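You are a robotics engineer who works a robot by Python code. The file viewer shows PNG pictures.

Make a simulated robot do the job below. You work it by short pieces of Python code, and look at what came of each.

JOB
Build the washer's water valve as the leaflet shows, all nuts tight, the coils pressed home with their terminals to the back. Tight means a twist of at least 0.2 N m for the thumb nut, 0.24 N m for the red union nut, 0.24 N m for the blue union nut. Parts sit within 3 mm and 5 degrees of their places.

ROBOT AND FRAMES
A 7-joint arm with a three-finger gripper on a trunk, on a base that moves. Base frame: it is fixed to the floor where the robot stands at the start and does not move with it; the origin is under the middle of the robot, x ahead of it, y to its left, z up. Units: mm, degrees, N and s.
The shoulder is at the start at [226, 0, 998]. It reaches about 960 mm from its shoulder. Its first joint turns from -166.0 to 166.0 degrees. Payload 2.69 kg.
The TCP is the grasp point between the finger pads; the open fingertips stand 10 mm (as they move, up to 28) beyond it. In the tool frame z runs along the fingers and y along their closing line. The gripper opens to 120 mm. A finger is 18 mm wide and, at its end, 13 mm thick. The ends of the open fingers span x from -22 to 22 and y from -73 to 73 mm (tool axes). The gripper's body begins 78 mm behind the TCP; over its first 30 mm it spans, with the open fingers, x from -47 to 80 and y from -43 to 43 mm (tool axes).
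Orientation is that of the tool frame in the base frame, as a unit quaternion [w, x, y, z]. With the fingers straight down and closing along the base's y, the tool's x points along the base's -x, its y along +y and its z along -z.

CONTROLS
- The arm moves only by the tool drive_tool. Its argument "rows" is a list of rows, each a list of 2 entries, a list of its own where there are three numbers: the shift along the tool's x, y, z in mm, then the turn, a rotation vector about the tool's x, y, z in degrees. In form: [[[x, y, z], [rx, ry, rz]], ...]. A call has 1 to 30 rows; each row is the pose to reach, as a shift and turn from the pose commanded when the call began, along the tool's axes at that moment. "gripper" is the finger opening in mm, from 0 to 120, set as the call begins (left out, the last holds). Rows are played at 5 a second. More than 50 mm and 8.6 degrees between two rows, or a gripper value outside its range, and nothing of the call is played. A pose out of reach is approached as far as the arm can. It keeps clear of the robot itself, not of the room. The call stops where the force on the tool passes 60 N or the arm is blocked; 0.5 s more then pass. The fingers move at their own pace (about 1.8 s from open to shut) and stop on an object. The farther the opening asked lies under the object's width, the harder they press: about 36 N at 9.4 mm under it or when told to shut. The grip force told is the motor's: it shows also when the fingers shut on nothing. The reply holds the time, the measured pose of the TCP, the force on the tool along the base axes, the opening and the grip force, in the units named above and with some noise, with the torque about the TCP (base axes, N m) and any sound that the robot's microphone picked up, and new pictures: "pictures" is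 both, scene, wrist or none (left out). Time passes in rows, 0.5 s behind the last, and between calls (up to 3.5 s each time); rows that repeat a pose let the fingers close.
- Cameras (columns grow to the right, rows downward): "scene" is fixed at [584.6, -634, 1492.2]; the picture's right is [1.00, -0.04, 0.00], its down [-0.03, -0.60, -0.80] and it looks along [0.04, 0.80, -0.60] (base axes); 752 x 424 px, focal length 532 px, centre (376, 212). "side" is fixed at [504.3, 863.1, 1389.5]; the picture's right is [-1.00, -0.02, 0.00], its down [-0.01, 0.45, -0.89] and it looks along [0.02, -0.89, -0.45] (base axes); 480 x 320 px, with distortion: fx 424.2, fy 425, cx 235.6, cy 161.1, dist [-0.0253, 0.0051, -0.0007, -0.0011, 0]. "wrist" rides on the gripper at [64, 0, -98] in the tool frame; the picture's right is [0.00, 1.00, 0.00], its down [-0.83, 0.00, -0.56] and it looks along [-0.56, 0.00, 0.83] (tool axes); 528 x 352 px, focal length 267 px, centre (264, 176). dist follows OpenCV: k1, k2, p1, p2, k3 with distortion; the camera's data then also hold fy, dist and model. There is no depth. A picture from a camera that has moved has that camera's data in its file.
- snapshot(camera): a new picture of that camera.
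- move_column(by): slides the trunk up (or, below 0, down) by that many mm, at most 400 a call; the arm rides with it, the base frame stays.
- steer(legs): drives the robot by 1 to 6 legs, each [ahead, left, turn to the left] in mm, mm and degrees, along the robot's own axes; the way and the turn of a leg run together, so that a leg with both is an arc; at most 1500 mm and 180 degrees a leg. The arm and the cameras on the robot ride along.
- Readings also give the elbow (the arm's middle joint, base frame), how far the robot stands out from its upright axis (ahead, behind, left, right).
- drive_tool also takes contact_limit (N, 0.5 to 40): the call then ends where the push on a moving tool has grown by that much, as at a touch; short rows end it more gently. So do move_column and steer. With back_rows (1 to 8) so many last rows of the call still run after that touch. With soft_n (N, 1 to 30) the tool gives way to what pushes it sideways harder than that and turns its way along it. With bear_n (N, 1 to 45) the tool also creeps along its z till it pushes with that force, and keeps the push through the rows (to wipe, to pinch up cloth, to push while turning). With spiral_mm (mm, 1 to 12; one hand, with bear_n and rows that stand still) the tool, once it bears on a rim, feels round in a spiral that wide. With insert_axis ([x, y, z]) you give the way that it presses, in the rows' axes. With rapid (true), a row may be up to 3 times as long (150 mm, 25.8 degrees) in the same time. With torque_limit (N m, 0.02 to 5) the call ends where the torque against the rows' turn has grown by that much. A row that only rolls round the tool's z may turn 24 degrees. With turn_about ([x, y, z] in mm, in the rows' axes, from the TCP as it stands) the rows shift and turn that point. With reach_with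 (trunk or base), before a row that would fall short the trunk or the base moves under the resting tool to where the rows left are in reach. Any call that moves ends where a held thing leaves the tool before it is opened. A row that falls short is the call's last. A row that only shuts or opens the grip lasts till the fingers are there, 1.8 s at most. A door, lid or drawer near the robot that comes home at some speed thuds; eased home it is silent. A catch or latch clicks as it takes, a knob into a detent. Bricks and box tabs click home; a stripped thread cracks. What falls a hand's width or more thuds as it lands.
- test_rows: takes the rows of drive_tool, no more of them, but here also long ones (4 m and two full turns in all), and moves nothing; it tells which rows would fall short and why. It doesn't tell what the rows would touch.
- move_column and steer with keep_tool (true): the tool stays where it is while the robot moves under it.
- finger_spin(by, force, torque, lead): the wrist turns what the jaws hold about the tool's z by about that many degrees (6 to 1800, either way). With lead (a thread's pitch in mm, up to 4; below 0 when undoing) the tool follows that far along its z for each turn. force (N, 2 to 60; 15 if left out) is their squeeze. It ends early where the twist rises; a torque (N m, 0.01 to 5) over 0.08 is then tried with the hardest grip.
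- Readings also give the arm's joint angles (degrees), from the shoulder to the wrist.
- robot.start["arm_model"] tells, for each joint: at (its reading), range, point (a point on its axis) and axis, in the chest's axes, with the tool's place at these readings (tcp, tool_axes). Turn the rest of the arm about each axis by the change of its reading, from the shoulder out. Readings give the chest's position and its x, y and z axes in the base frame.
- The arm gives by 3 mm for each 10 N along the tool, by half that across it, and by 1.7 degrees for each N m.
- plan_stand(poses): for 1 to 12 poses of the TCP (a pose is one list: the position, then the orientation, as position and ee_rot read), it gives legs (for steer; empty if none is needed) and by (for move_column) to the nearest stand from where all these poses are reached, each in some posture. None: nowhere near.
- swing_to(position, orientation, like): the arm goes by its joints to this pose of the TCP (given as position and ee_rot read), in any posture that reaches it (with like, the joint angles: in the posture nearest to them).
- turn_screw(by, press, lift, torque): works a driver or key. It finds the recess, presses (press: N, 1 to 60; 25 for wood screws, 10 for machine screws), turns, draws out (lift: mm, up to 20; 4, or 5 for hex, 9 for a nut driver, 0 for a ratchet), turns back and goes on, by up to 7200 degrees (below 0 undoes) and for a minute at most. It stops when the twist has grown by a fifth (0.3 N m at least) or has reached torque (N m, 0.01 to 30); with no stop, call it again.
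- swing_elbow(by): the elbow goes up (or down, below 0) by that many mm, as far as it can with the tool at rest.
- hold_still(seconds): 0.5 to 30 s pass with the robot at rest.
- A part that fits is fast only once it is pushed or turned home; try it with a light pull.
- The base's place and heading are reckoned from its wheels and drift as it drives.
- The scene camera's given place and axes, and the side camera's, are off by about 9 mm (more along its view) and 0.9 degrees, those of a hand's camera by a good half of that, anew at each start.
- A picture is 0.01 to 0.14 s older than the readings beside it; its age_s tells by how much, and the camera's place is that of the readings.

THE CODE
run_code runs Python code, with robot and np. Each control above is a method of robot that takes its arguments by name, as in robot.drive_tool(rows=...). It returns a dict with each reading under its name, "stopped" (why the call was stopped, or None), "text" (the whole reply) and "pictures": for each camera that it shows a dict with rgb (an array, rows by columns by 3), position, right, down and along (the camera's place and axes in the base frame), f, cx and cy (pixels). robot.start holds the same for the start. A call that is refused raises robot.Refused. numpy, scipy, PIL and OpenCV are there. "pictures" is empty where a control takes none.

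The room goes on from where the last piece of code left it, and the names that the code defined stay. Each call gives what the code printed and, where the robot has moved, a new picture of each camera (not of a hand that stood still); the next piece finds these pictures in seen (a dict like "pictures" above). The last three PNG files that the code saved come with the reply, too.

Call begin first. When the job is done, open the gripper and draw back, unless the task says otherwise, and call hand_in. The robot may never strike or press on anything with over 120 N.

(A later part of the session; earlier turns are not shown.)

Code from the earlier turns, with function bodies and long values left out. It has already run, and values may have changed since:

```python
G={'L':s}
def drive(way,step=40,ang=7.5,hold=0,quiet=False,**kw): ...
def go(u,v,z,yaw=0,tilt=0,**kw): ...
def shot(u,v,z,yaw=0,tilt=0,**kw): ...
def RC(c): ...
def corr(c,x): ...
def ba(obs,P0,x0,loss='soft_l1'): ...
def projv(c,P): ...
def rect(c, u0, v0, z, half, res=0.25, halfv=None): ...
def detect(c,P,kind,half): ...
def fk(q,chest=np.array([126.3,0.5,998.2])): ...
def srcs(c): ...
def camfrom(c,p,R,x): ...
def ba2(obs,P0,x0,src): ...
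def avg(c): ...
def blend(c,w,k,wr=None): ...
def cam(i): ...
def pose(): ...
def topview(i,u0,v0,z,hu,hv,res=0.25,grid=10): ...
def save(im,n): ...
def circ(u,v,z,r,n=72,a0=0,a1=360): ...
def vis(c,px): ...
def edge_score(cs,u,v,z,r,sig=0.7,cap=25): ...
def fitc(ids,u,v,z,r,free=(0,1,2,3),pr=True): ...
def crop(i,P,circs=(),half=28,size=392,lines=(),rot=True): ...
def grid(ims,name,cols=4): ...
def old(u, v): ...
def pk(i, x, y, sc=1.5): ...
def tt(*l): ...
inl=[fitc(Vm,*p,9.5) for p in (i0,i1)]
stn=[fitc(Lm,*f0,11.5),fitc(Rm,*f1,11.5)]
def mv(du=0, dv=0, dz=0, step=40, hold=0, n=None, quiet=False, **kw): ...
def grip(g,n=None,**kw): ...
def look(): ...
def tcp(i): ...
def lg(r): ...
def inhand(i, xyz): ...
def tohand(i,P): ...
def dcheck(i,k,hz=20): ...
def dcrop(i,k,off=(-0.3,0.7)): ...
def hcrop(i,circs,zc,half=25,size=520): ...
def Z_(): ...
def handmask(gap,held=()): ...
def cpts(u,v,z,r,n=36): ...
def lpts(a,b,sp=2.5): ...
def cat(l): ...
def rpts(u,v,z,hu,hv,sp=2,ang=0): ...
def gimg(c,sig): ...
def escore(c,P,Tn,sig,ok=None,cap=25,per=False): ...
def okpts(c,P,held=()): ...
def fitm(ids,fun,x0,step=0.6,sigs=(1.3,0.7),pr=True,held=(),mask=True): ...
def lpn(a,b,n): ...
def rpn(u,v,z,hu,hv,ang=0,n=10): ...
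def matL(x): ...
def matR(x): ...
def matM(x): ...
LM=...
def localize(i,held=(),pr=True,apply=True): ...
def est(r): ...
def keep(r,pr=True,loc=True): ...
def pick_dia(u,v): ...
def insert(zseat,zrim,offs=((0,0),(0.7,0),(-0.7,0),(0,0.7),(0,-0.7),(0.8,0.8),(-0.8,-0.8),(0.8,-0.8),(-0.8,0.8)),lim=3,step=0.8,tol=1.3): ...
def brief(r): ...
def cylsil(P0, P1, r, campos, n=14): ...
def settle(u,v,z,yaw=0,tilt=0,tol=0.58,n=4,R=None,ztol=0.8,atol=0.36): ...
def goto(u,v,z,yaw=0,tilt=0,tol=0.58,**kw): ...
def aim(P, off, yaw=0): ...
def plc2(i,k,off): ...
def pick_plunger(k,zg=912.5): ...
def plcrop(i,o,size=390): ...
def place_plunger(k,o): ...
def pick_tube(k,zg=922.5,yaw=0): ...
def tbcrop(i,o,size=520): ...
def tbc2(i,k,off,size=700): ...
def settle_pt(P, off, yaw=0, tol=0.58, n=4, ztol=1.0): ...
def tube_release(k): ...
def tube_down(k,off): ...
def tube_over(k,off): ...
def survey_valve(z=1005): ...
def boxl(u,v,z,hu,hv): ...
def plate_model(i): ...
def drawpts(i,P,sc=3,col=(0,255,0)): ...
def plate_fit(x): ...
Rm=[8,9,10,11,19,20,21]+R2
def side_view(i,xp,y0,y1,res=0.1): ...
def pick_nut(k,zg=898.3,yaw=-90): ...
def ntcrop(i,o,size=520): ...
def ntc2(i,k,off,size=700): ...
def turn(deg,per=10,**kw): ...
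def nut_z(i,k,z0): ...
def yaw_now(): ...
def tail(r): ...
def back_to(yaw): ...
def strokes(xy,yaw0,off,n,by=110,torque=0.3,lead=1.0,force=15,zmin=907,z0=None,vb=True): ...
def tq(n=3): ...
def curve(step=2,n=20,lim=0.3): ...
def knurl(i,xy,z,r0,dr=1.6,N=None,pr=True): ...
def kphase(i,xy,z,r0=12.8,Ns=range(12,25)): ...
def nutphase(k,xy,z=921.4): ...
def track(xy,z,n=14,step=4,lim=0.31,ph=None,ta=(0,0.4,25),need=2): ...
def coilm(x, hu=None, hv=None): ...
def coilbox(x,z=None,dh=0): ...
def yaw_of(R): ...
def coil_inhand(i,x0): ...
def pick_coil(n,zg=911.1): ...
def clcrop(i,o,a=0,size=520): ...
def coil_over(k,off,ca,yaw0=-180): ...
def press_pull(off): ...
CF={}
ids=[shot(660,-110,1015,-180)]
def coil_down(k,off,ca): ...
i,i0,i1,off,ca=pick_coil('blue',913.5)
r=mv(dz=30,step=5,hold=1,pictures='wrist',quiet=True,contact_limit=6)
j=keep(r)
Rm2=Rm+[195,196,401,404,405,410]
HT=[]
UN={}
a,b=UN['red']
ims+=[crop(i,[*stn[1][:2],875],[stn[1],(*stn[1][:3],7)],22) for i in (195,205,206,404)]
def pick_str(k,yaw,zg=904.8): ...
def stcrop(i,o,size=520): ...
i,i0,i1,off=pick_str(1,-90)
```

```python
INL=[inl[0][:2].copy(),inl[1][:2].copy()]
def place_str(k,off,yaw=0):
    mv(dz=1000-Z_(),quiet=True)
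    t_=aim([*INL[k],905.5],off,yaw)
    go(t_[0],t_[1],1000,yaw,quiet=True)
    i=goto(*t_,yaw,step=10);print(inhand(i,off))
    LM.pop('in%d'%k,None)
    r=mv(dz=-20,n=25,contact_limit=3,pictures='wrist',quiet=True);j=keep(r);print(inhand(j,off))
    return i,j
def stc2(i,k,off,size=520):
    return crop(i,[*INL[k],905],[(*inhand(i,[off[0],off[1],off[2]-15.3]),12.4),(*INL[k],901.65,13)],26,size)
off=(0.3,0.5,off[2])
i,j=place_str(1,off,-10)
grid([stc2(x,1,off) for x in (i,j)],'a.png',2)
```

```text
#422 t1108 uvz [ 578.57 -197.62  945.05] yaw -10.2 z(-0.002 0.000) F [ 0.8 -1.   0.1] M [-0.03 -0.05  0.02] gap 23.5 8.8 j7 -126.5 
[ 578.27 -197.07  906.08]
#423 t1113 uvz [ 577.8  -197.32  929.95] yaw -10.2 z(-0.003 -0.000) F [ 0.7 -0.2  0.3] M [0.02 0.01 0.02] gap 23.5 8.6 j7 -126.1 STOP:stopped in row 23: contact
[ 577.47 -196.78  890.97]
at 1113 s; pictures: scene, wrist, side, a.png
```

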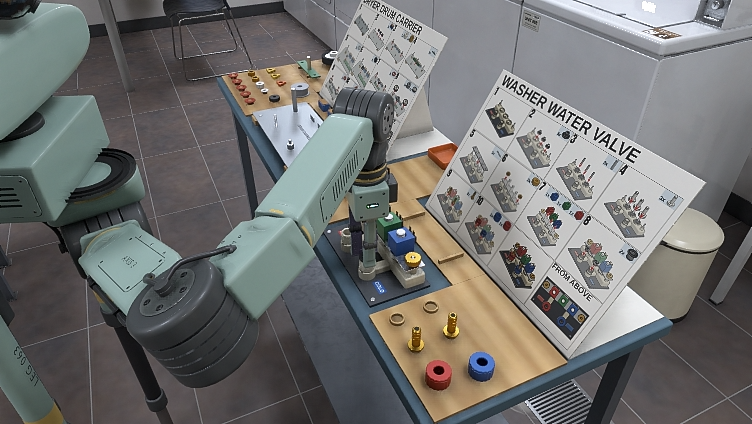

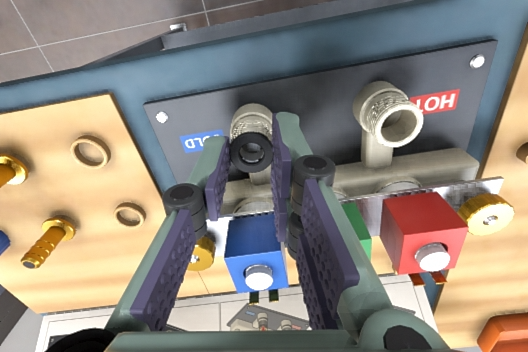

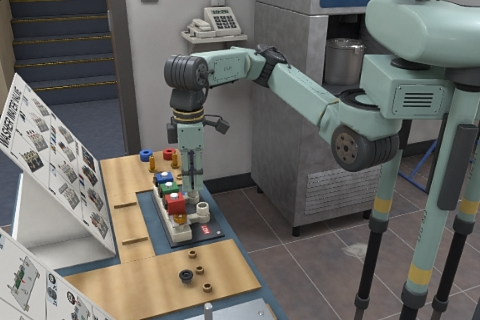

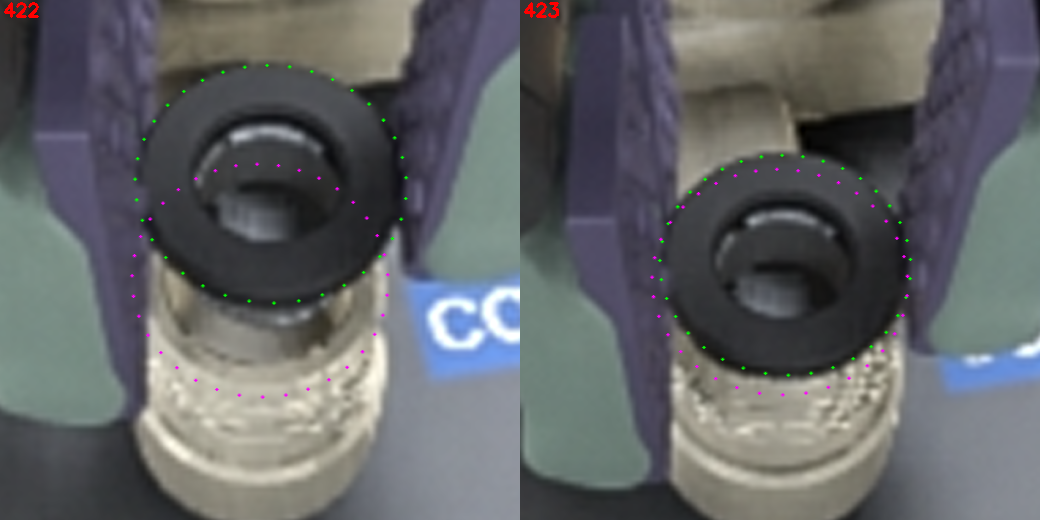

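```python
def release_str(k):
    G['held']=()
    grip(34,3)
    r=mv(dz=22,step=8,hold=1,pictures='wrist',quiet=True);j=keep(r)
    a=fitm([j],lambda x:cpts(x[0],x[1],904.3,12.3,60),INL[k])
    mv(dz=45,quiet=True)
    return j,crop(j,[*INL[k],900],[(*INL[k],904.3,12.3),(*INL[k],904.3,7)],24,390)
j1,im=release_str(1)
go(600,-60,1000,-5,quiet=True)
i,i0,i1,off=pick_str(0,0)
grid([im]+[stcrop(k,off,390) for k in (i,i0,i1)],'a.png',4)
```

```text
t1114 uvz [ 577.33 -196.91  929.75] yaw -10.1 z(-0.003 -0.001) F [-0.2 -0.1 -0.6] M [-0.01  0.   -0.02] gap 33.7 0.1 j7 -126.1 
#424 t1115 uvz [ 578.74 -196.38  952.54] yaw -10.2 z(-0.002 -0.000) F [ 0.3  0.3 -0.2] M [-0.02  0.02  0.01] gap 33.7 0.0 j7 -126.4 
fit [ 577.8  -197.03] score 1.35 pts 60
#426 t1120 uvz [660.    56.24 925.03] yaw -0.1 z(-0.000 0.001) F [0.  0.3 0. ] M [-0.01  0.   -0.04] gap 36.9 0.1 j7 -111.7 
fit [660.74  56.34] score 1.35 pts 60
#429 t1123 uvz [660.79  55.97 905.06] yaw -0.1 z(-0.001 0.001) F [0.7 0.4 0.4] M [0.02 0.   0.  ] gap 36.9 0.0 j7 -111.3 
t1124 uvz [660.34  56.53 905.74] yaw -0.0 z(-0.004 -0.007) F [-1.4 -0.4 -0.1] M [ 0.01 -0.04  0.02] gap 22.9 6.0 j7 -111.3 
#430 t1124 uvz [660.76  56.01 905.22] yaw -0.0 z(-0.004 -0.007) F [-1.4 -0.4 -0.1] M [ 0.01 -0.04  0.02] gap 22.9 6.0 j7 -111.3 
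t1125 uvz [659.81  56.49 921.16] yaw 0.0 z(-0.004 -0.007) F [-0.3 -0.2 -0.8] M [ 0.01 -0.   -0.05] gap 22.9 6.3 j7 -111.7 
bottom in hand [ 0.08  0.54 39.52]
fit [-0.28  1.02] score 1.22 pts 60
at 1125 s; pictures: scene, wrist, side, a.png
```

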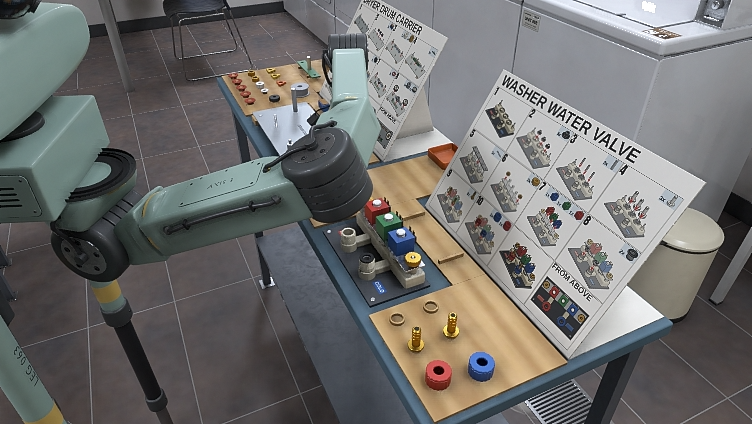

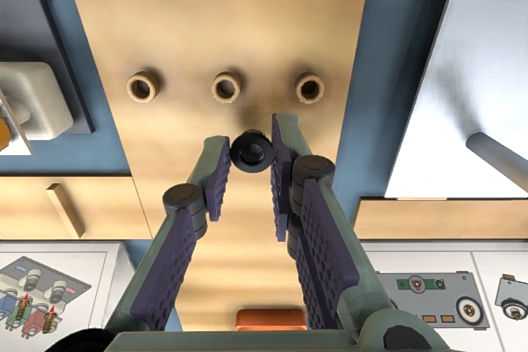

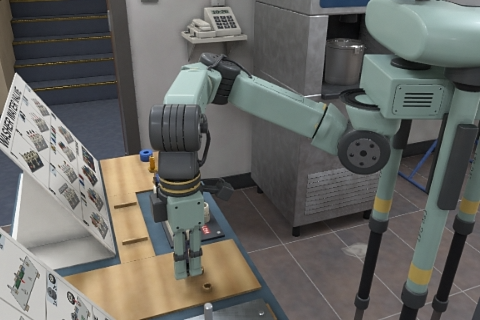

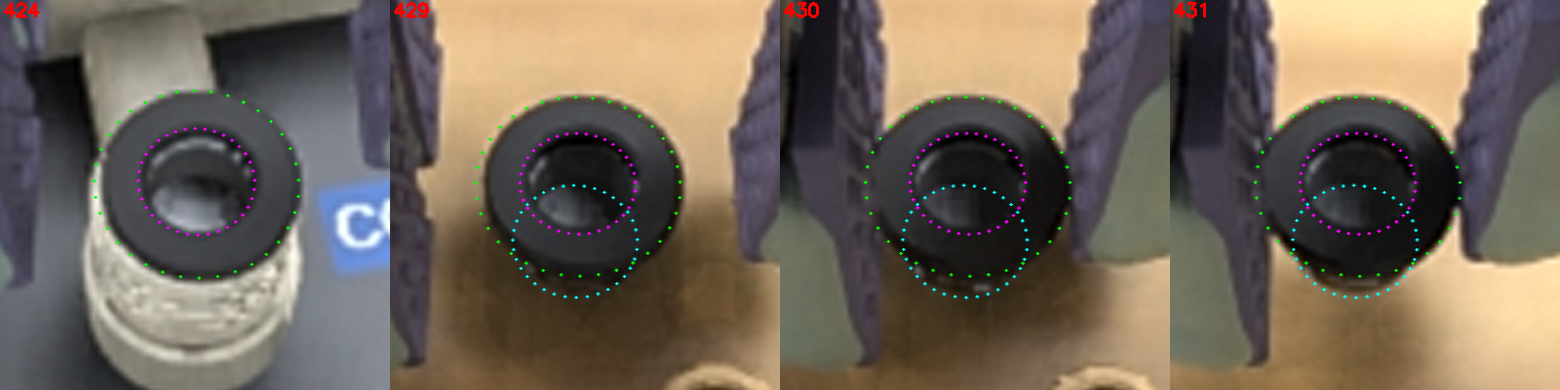

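```python
off=(0,0.8,off[2])
i,j=place_str(0,off,0)
assert inhand(j,off)[2]<892.5
j0,im=release_str(0)
ids=[j0,j1,shot(590,-140,1000,-60),shot(585,-175,1000,-150),shot(575,-160,1000,-250)]
SI=[(fitm(ids[:1]+ids[2:] if k==0 else ids,lambda x:cpts(*x,60),[*INL[k],904.3,12.3])) for k in range(2)]
grid([stc2(j,0,off,390),im]+[crop(i,[*INL[k],900],[SI[k]],24,390) for i in ids[2:] for k in range(2)],'a.png',4)
```

```text
#434 t1130 uvz [ 577.83 -117.28  945.75] yaw 0.0 z(0.000 -0.002) F [-0.8 -0.2 -0.3] M [ 0.02  0.   -0.01] gap 22.9 5.9 j7 -122.7 
[ 577.85 -116.56  906.23]
#435 t1134 uvz [ 578.36 -116.66  936.79] yaw 0.0 z(-0.000 -0.003) F [-0.3 -1.3  0.2] M [-0.04  0.01  0.01] gap 22.9 6.5 j7 -122.5 STOP:stopped in row 14: contact
[ 578.34 -115.97  897.27]
Traceback (most recent call last):
  File "code94", line 4, in <module>
    assert inhand(j,off)[2]<892.5
           ^^^^^^^^^^^^^^^^^^^^^^
AssertionError
at 1134 s; pictures: scene, wrist, side
```

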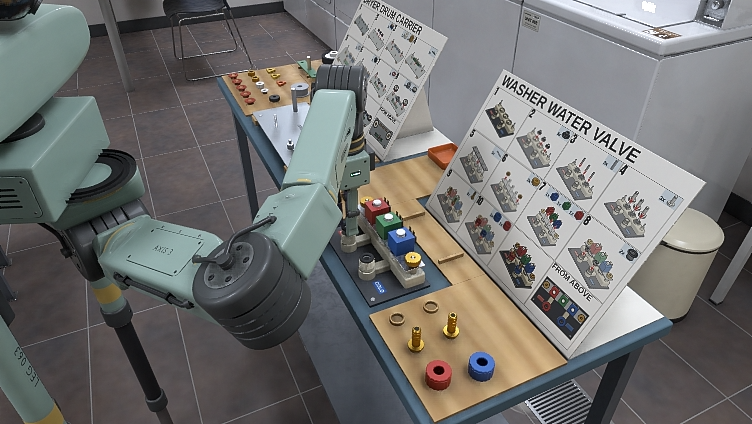

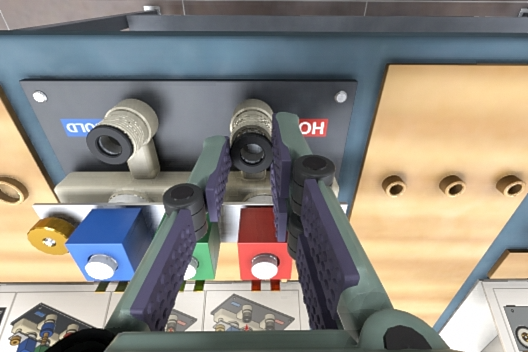

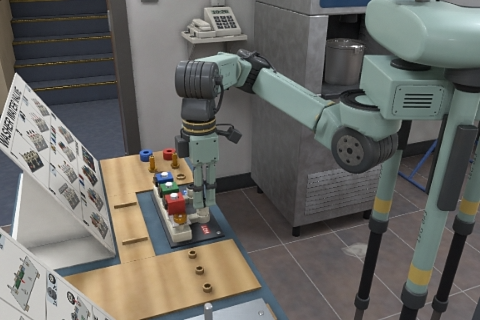

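```python
r=mv(0,-0.9,0.8,hold=1,pictures='wrist',quiet=True);i=keep(r);print(inhand(i,off))
r=mv(dz=-11,n=14,contact_limit=3,pictures='wrist',quiet=True);j=keep(r);print(inhand(j,off))
grid([stc2(x,0,off) for x in (435,j)]+[stcrop(j,off)],'a.png',3)
```

```text
#436 t1134 uvz [ 578.23 -116.74  937.66] yaw 0.0 z(0.000 -0.002) F [-0.  -1.2 -0.5] M [ 0.02  0.01 -0.02] gap 22.9 6.0 j7 -122.5 
[ 578.24 -116.01  898.14]
#437 t1137 uvz [ 578.48 -117.85  929.88] yaw 0.0 z(0.000 -0.001) F [0.4 0.4 0.5] M [-0.01  0.01  0.  ] gap 22.9 5.9 j7 -122.5 STOP:stopped in row 13: contact
[ 578.49 -117.1   890.36]
at 1137 s; pictures: scene, wrist, side, a.png
```

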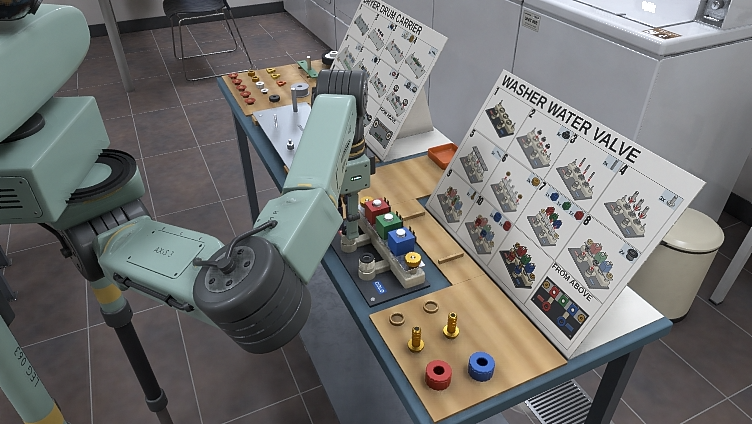

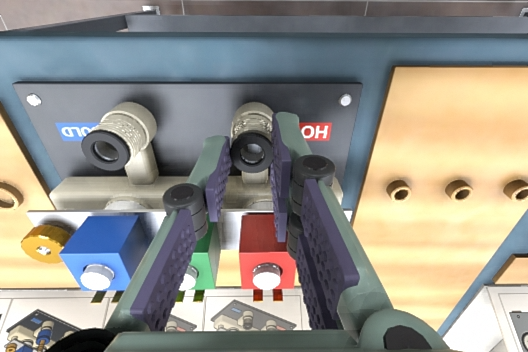

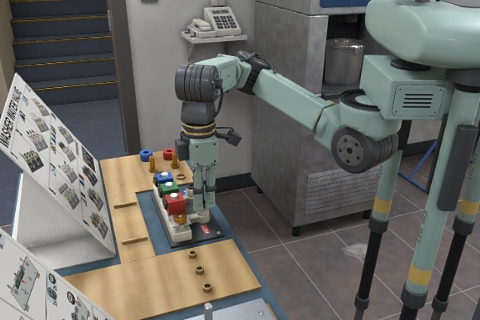

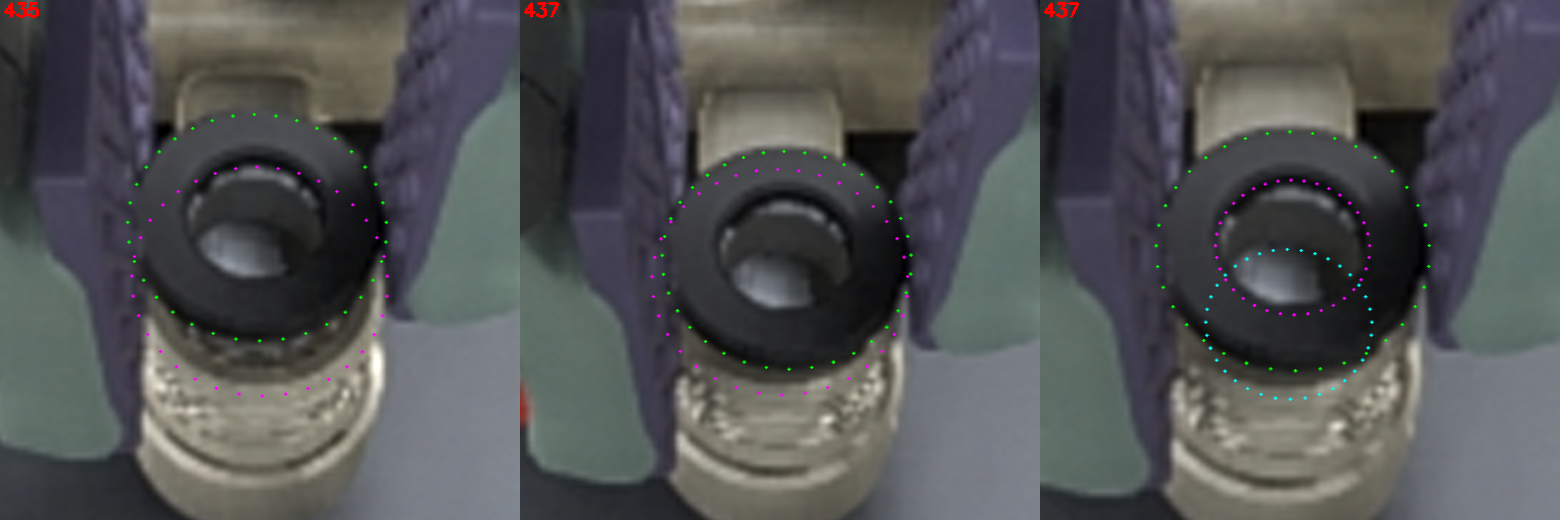

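```python
j0,im=release_str(0)
ids=[j0,j1,shot(590,-140,1000,-60),shot(585,-175,1000,-150),shot(575,-160,1000,-250)]
SI=[(fitm(ids[:1]+ids[2:] if k==0 else ids,lambda x:cpts(*x,60),[*INL[k],904.3,12.3])) for k in range(2)]
grid([im]+[crop(i,[*INL[k],900],[SI[k]],24,390) for i in ids[2:] for k in range(2)],'a.png',4)
```

```text
t1138 uvz [ 578.31 -117.42  929.86] yaw 0.0 z(0.001 -0.001) F [-0.1 -0.4 -0.3] M [ 0.01 -0.01  0.02] gap 33.2 0.0 j7 -122.5 
#438 t1139 uvz [ 578.29 -116.89  952.3 ] yaw 0.0 z(0.000 -0.001) F [-0.6  0.  -0.7] M [-0.02  0.03  0.02] gap 33.2 0.1 j7 -122.7 
fit [ 578.37 -117.01] score 1.22 pts 60
#439 t1142 uvz [ 592.47 -140.35  999.5 ] yaw -59.7 z(-0.003 -0.002) F [-0.3  0.8  0.7] M [ 0.03 -0.    0.03] gap 33.2 0.1 j7 -72.7 
#440 t1145 uvz [ 583.3  -175.29  999.71] yaw -150.0 z(0.002 0.004) F [-0.  1. -1.] M [ 0.    0.01 -0.01] gap 33.2 0.1 j7 13.0 
#441 t1149 uvz [ 575.97 -159.7  1000.56] yaw 109.8 z(0.003 -0.005) F [-0.6  0.7 -0.4] M [-0.02 -0.01  0.  ] gap 33.2 0.1 j7 116.1 
fit [ 578.62 -117.03  904.11   12.23] score 1.22 pts 220
fit [ 577.79 -196.95  903.85   12.22] score 1.24 pts 213
at 1149 s; pictures: scene, wrist, side, a.png
```

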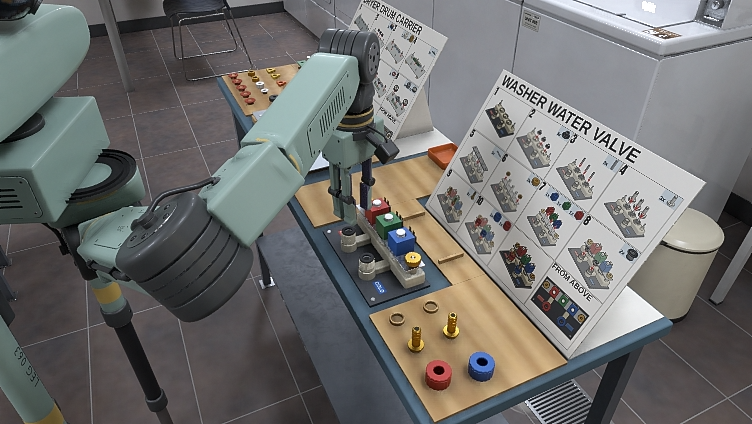

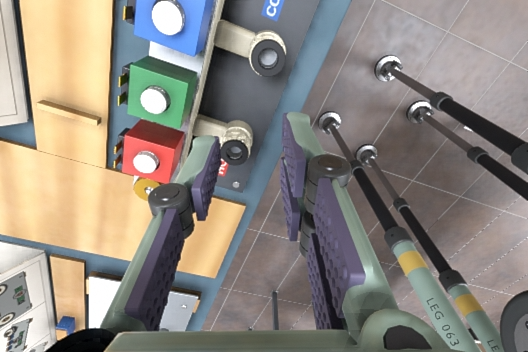

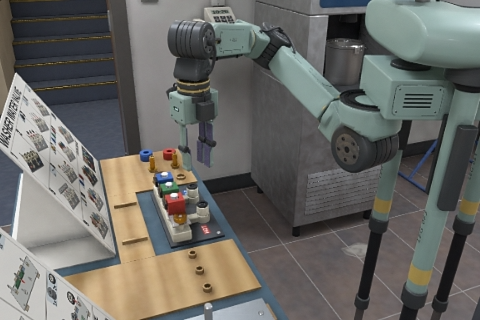

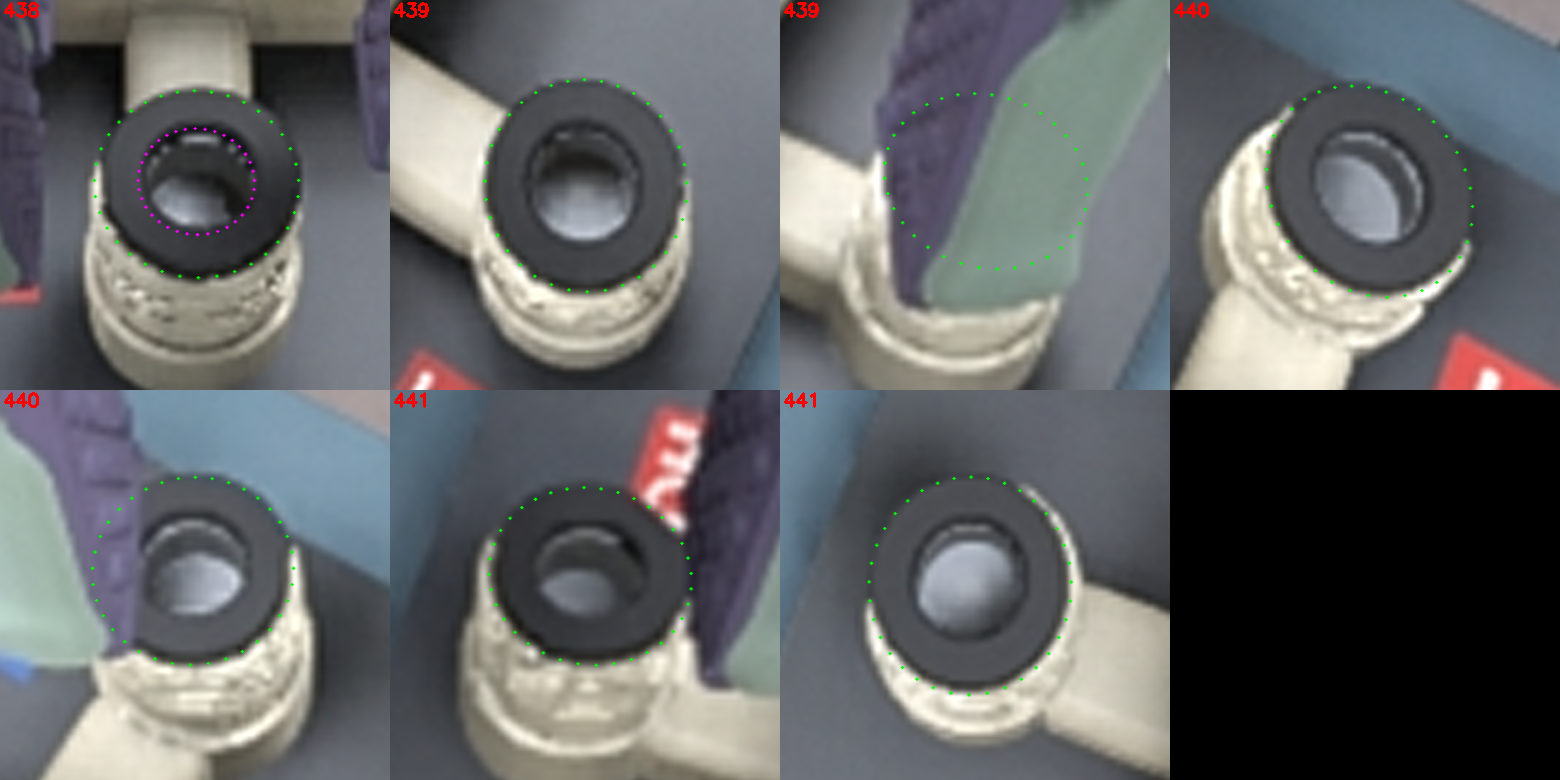

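```python
def pick_tail(k,yaw=-30,zg=918):
    a,b=HT[k];u,v=a[:2]
    go(u,v,1000,yaw,quiet=True,gripper=27,hold=3)
    i=goto(u,v,948,yaw)
    a=fitm([i],lambda x:cpts(x[0],x[1],908.9,3.7),[u,v])
    if np.hypot(a[0]-u,a[1]-v)>1.8: raise RuntimeError('not there')
    u,v=(a+[u,v])/2
    i=goto(u,v,zg,yaw,step=6,contact_limit=4)
    r=grip(7.5,4,pictures='wrist');i0=keep(r)
    assert r['grip_force']>3
    zb=tohand(i0,[u,v,865.7])[2]
    G['held']=((0,0,zb-44,zb,7),(0,0,zb-11,zb-6,13))
    r=mv(dz=16,step=4,hold=1,pictures='wrist',contact_limit=8);i1=keep(r,False)
    print('bottom in hand',tohand(i0,[u,v,865.7]))
    h=fitm([i1],lambda x:cpts(*inhand(i1,[x[0],x[1],zb-43.2]),3.7),[0,0.7],mask=False,step=0.3)
    return i,i0,i1,(h[0],h[1],zb)
def htcrop(i,o,size=520): return hcrop(i,[(o[0],o[1],o[2]-43.2,3.7),(o[0],o[1],o[2]-9,12.05),(o[0],o[1],o[2],6)],30,26,size)
go(600,-280,1005,-130,quiet=True)
i,i0,i1,off=pick_tail(1)
grid([htcrop(k,off) for k in (i,i0,i1)],'a.png',3)
```

```text
#443 t1158 uvz [ 576.86 -371.16  947.52] yaw -29.8 z(0.004 -0.004) F [-1.2 -0.8 -0.2] M [-0.01  0.01  0.  ] gap 27.1 0.1 j7 -134.9 
fit [ 577.09 -371.57] score 1.89 pts 36
#445 t1160 uvz [ 576.74 -371.76  918.5 ] yaw -30.2 z(-0.004 -0.001) F [ 1.2  0.2 -0.7] M [-0.01 -0.03 -0.01] gap 27.1 0.1 j7 -134.1 
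t1161 uvz [ 577.09 -372.06  918.12] yaw -30.3 z(-0.001 0.007) F [-0.5  0.6  0.5] M [ 0.03  0.02 -0.02] gap 11.1 12.9 j7 -134.2 
#446 t1161 uvz [ 576.83 -371.83  918.22] yaw -30.3 z(-0.001 0.008) F [-0.5  0.6  0.5] M [ 0.03  0.02 -0.02] gap 11.1 12.9 j7 -134.2 
t1162 uvz [ 577.22 -371.76  934.77] yaw -30.3 z(-0.001 0.008) F [-0.5 -0.5  0. ] M [-0.01  0.   -0.03] gap 11.1 12.5 j7 -134.5 
bottom in hand [-0.27  0.03 52.52]
fit [-0.11  0.91] score 1.73 pts 36
at 1163 s; pictures: scene, wrist, side, a.png
```

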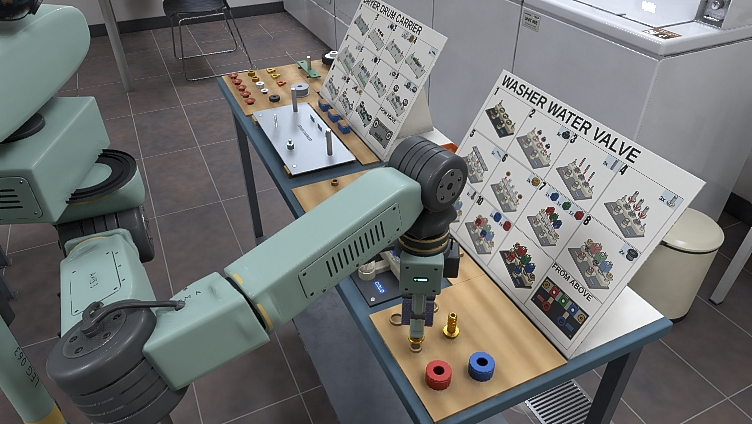

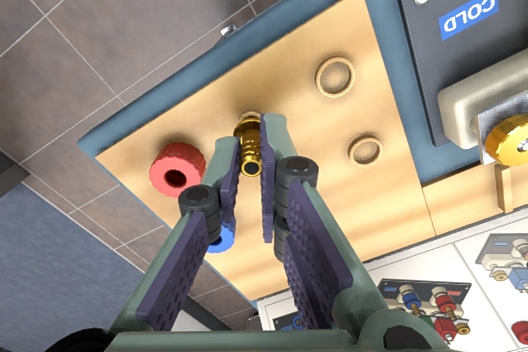

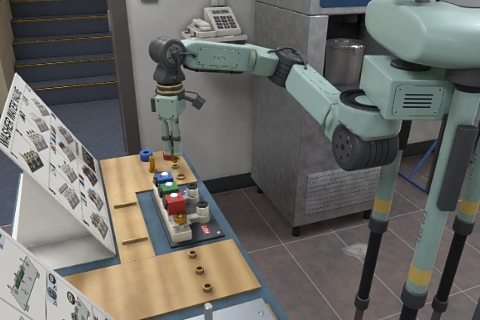

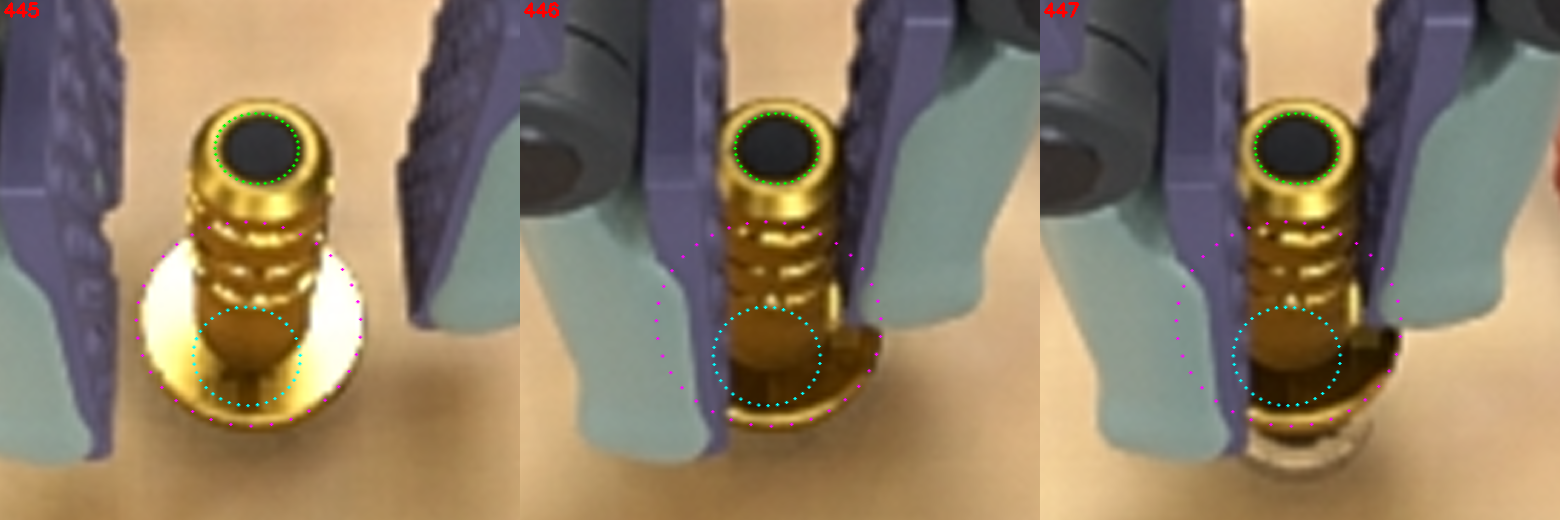

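```python
def place_tail(k,off,yaw=-10):
    mv(dz=1012-Z_(),quiet=True)
    xy=0.7*SI[k][:2]+0.3*INL[k]
    t_=aim([*xy,908.5],off,yaw)
    go(t_[0],t_[1],1012,yaw,quiet=True)
    i=goto(*t_,yaw,step=10);i=settle_pt([*xy,908.5],off)
    r=mv(dz=-16,n=20,contact_limit=3,pictures='wrist',quiet=True);j=keep(r);print(inhand(j,off))
    return i,j
def htc2(i,k,off,size=520):
    return crop(i,[*INL[k],915],[(*inhand(i,[off[0],off[1],off[2]-9]),12.05),(*SI[k][:2],904.3,12.3)],28,size)
i,j=place_tail(0,off)
grid([htc2(x,0,off) for x in (i,j)],'a.png',2)
```

```text
#452 t1170 uvz [ 578.97 -117.73  960.66] yaw -9.9 z(-0.003 0.005) F [-0.5  0.2 -0.7] M [-0.01 -0.01  0.01] gap 11.1 12.4 j7 -117.1 
#452 t1170 uvz [ 578.97 -117.73  960.66] yaw -9.9 z(-0.003 0.005) F [-0.5  0.2 -0.7] M [-0.01 -0.01  0.01] gap 11.1 12.4 j7 -117.1 
  held point at [ 579.08 -116.61  908.15]
#453 t1173 uvz [ 579.36 -117.92  951.11] yaw -9.9 z(-0.003 0.005) F [ 0.1 -0.  -0.1] M [-0.01  0.01  0.02] gap 11.1 12.6 j7 -116.8 STOP:stopped in row 14: contact
[ 579.46 -116.78  898.6 ]
at 1173 s; pictures: scene, wrist, side, a.png
```

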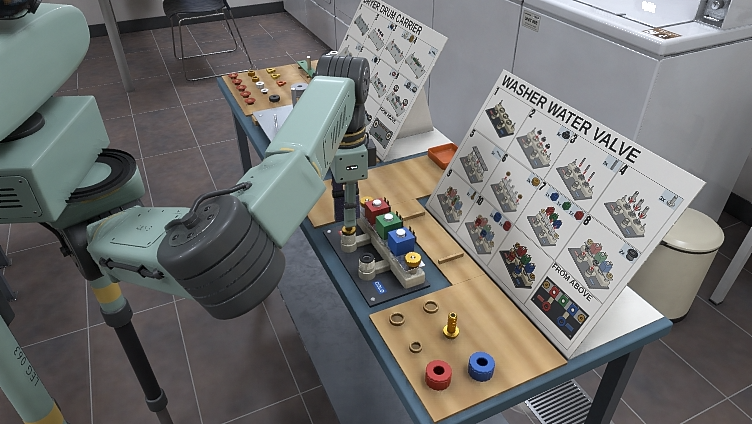

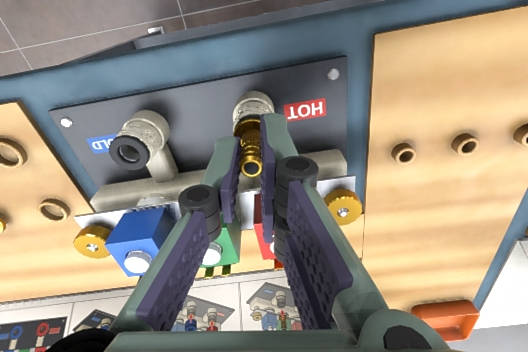

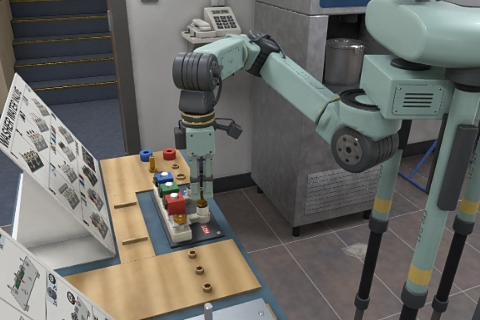

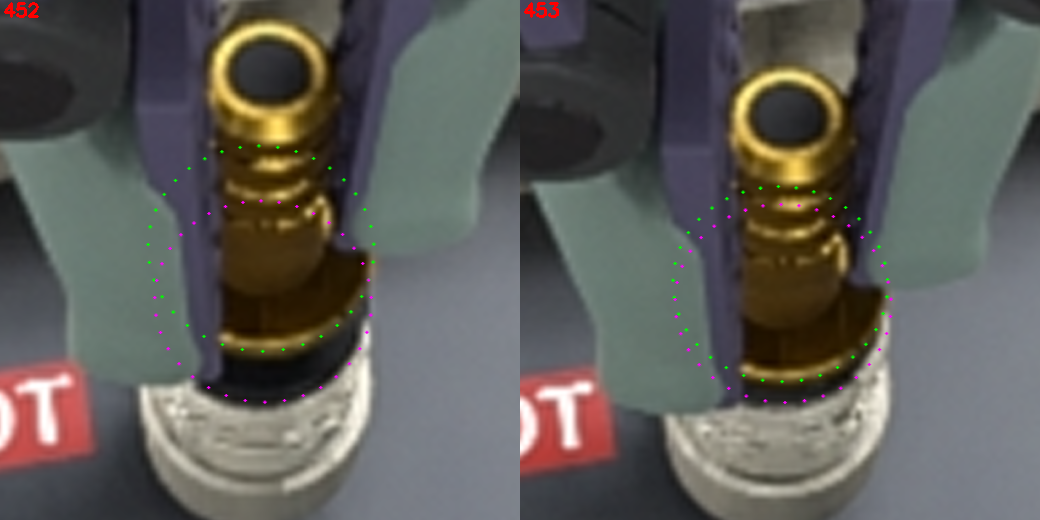

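```python
print(pose())
```

```text
(array([582.28, 102.51, 951.11]), array([[-0.98, -0.2 , -0.  ],
       [-0.2 ,  0.98,  0.  ],
       [ 0.  ,  0.  , -1.  ]]))
at 1173 s; pictures: none, as the robot has not moved
```

```python
i=look();print(off,inhand(i,off),G['held'])
from PIL import Image
Image.fromarray(G['L']['pictures']['wrist']['rgb']).resize((1056,704),Image.LANCZOS).save('a.png') if 'wrist' in G['L'].get('pictures',{}) else None
print(G['L']['text'])
```

```text
#454 t1173 uvz [ 579.37 -117.93  951.11] yaw -9.9 z(-0.003 0.005) F [-0.9  0.1 -0.6] M [ 0.03 -0.01  0.  ] gap 11.1 12.4 j7 -116.8 
(np.float64(-0.11110954284667968), np.float64(0.9064857482910156), np.float64(52.51945536804661)) [ 579.46 -116.78  898.59] ((0, 0, np.float64(8.519455368046607), np.float64(52.51945536804661), 7), (0, 0, np.float64(41.51945536804661), np.float64(46.51945536804661), 13))
clock: 1173.2
position: [582.3, 102.5, 952.2]
ee_rot: [-0.002, -0.1, 0.995, 0.002]
contact_force: [-0.9, -0.2, -0.6]
mean force: [0.12, -0.17, -0.37]
moment: [0.03, 0.0, 0.0]
finger_gap: 11.1
grip_force: 12.4
joint angles: [51.1, 111.7, -71.0, 121.2, -61.3, 93.7, -116.8]
elbow: [458.1, -235.6, 1146.0]
joints allow a turn about the tool's z of: [290.0, -60.0]
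trunk travel left (down, up): [-579.0, 35.0]
robot x, y, heading: [0.6, -0.2, 0.0]
stands out: [632.0, 306.0, 306.0, 306.0]
chest position: [125.6, -0.4, 1001.3]
chest axes: [[1.0, 0.0, 0.0], [0.0, 1.0, 0.0], [0.0, 0.0, 1.0]]
at 1173 s; pictures: scene, wrist, side, a.png
```

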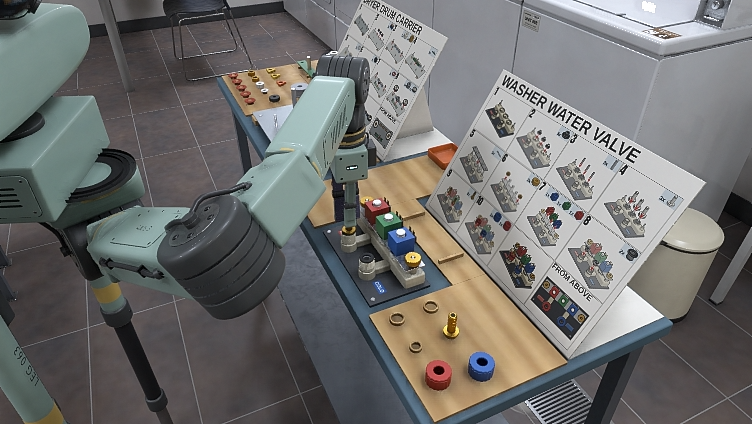

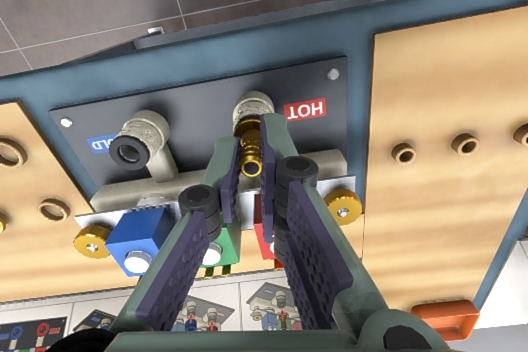

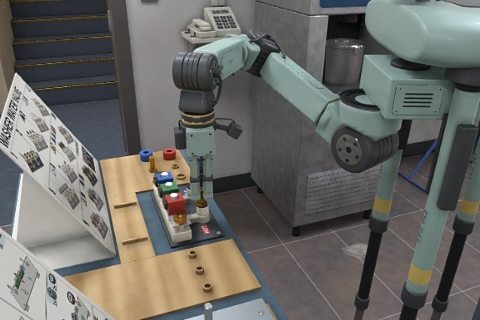

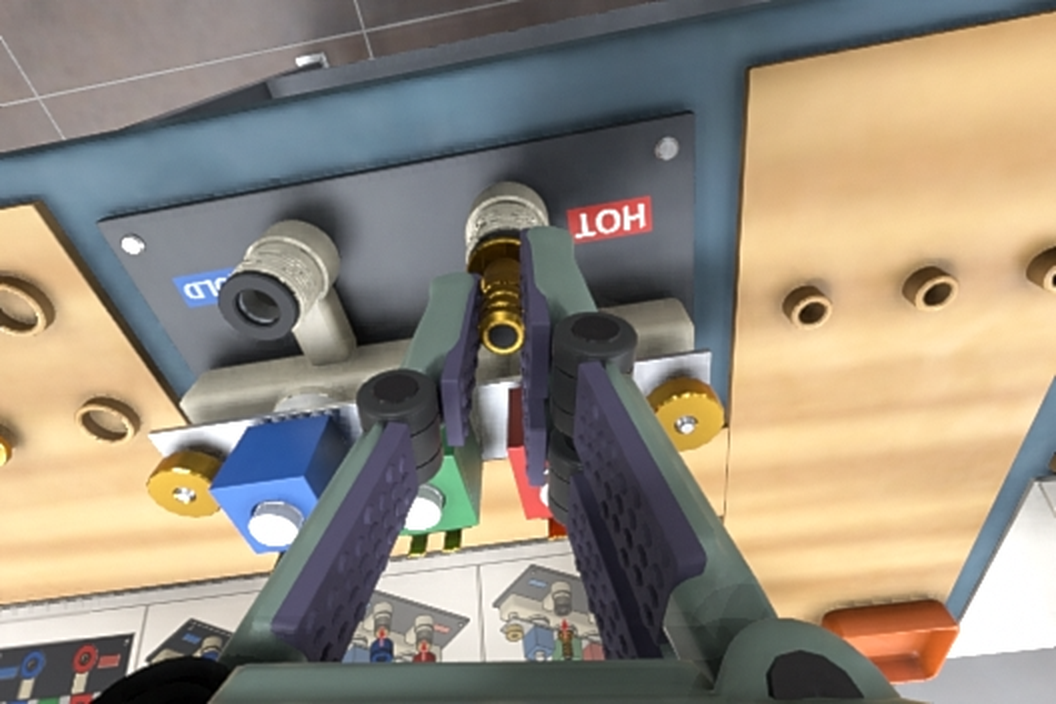

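```python
ims=[crop(i,[*INL[0],904],[(*INL[0],901.6,13),(*INL[0],895,13)],25,600),crop(i,[*INL[0],904],[],25,600)]
grid(ims,'a.png',2)
print(SI,INL,HT)
```

```text
[array([ 578.62, -117.03,  904.11,   12.23]), array([ 577.79, -196.95,  903.85,   12.22])] [array([ 578.24, -116.49]), array([ 578.23, -196.49])] [(array([ 637.03, -371.53,  908.96,    3.66]), array([ 636.88, -371.96,  874.47,   11.96])), (array([ 576.99, -371.52,  908.83,    3.82]), array([ 577.1 , -371.57,  874.77,   12.12]))]
at 1173 s; pictures: a.png
```

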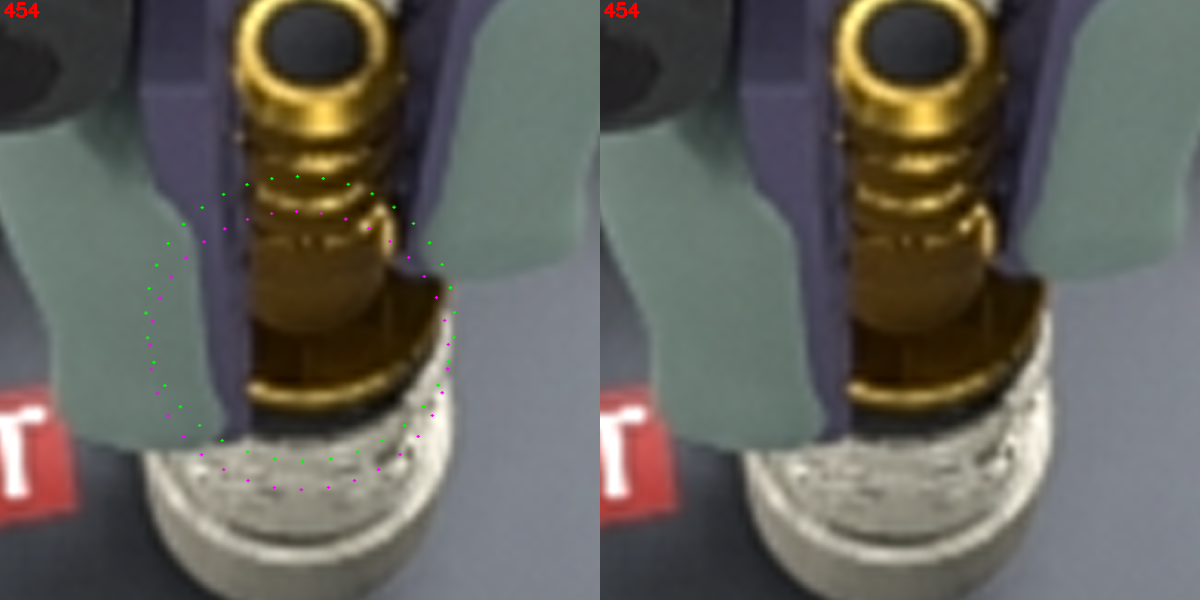

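```python
p,R=pose()
r=drive([(p+np.array([-1,0,0.]),R)],step=2,hold=2,pictures='wrist',contact_limit=4);i=keep(r);print(inhand(i,off))
ims=[crop(i,[*INL[0],904],[],25,600)]
r=grip(24,4,pictures='wrist');i=keep(r)
ims.append(crop(i,[*INL[0],904],[],25,600))
grid(ims,'a.png',2)
```

```text
t1174 uvz [ 578.64 -117.92  950.96] yaw -10.0 z(-0.003 0.006) F [-0.3  0.9  0.7] M [ 0.01 -0.   -0.01] gap 11.1 12.4 j7 -116.6 
#455 t1174 uvz [ 578.39 -117.52  951.19] yaw -10.0 z(-0.002 0.005) F [-0.3  0.9  0.7] M [ 0.01 -0.   -0.01] gap 11.1 12.4 j7 -116.6 
[ 578.52 -116.37  898.68]
t1175 uvz [ 578.66 -117.93  950.96] yaw -10.0 z(-0.003 0.006) F [-0.8  0.6 -0.2] M [ 0.01 -0.02 -0.01] gap 24.3 0.0 j7 -116.6 
#456 t1175 uvz [ 578.4  -117.53  951.19] yaw -10.0 z(-0.003 0.005) F [-0.8  0.6 -0.2] M [ 0.01 -0.02 -0.01] gap 24.3 0.0 j7 -116.6
at 1175 s; pictures: scene, wrist, side, a.png
```

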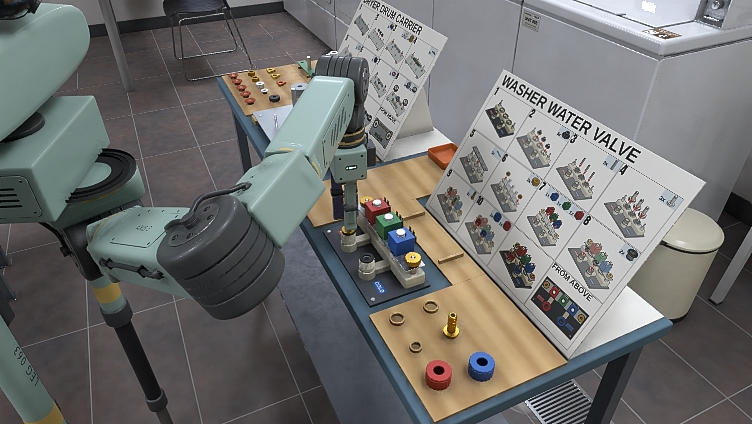

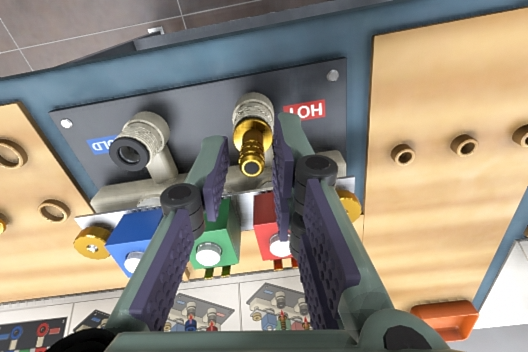

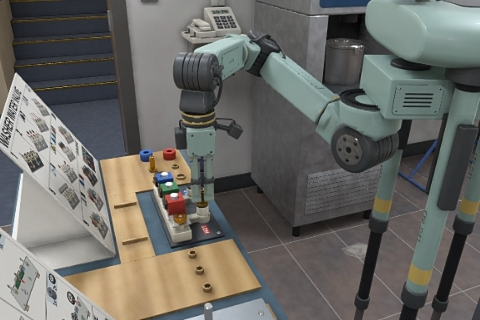

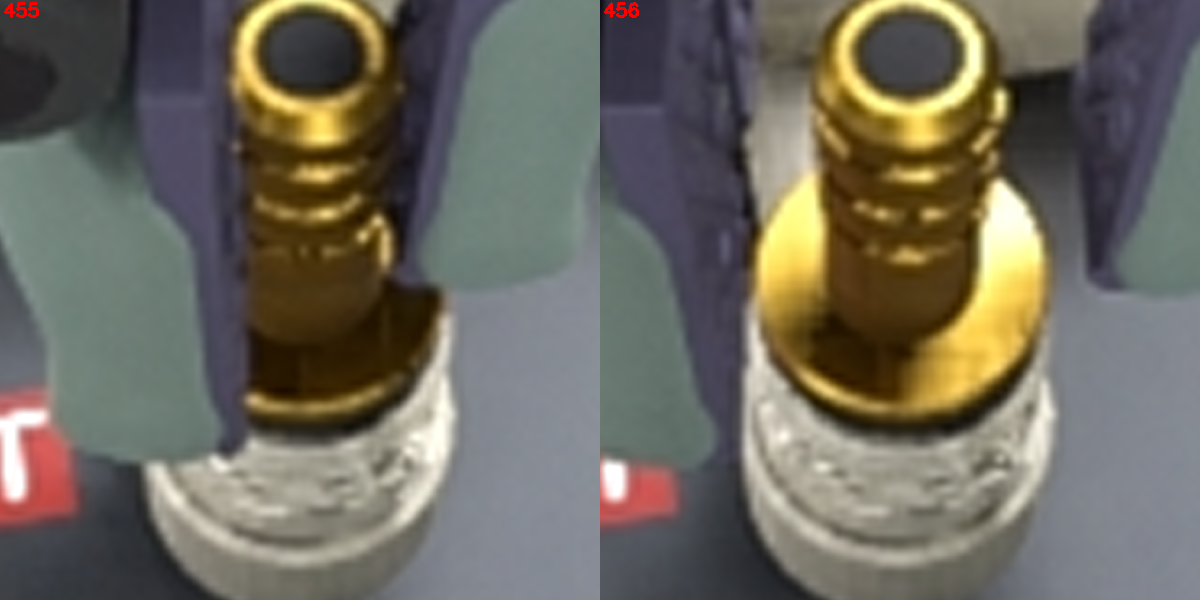

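```python
G['held']=()
ia=i
r=mv(dz=30,step=6,hold=1,pictures='wrist',contact_limit=3);ib=keep(r)
mv(dz=30,quiet=True)
ic=shot(560,-150,1005,-10)
top=fitm([ia,ib,ic],lambda x:cpts(x[0],x[1],x[2],3.7),[578.3,-116.5,941.7])
fl=fitm([ia,ib,ic],lambda x:cpts(x[0],x[1],x[2],12.05,48),[578.3,-116.5,907.5])
grid([crop(k,[*INL[0],920],[(*top,3.7),(*fl,12.05)],35,420) for k in (ia,ib,ic)],'a.png',3)
```

```text
t1177 uvz [ 579.49 -116.75  981.02] yaw -10.0 z(-0.002 0.005) F [-0.2  0.2  0.1] M [-0.03  0.02 -0.04] gap 24.3 0.0 j7 -117.4 
#457 t1177 uvz [ 579.01 -116.96  981.53] yaw -9.9 z(-0.002 0.005) F [-0.2  0.2  0.1] M [-0.03  0.02 -0.04] gap 24.3 0.0 j7 -117.4 
#458 t1178 uvz [ 558.64 -152.93 1005.26] yaw -9.9 z(-0.002 0.007) F [-0.6 -0.1 -0.2] M [ 0.03 -0.01  0.  ] gap 24.3 0.0 j7 -121.6 
fit [ 578.05 -116.4   942.68] score 1.83 pts 72
fit [ 579.91 -116.98  906.46] score 1.21 pts 84
at 1178 s; pictures: scene, wrist, side, a.png
```

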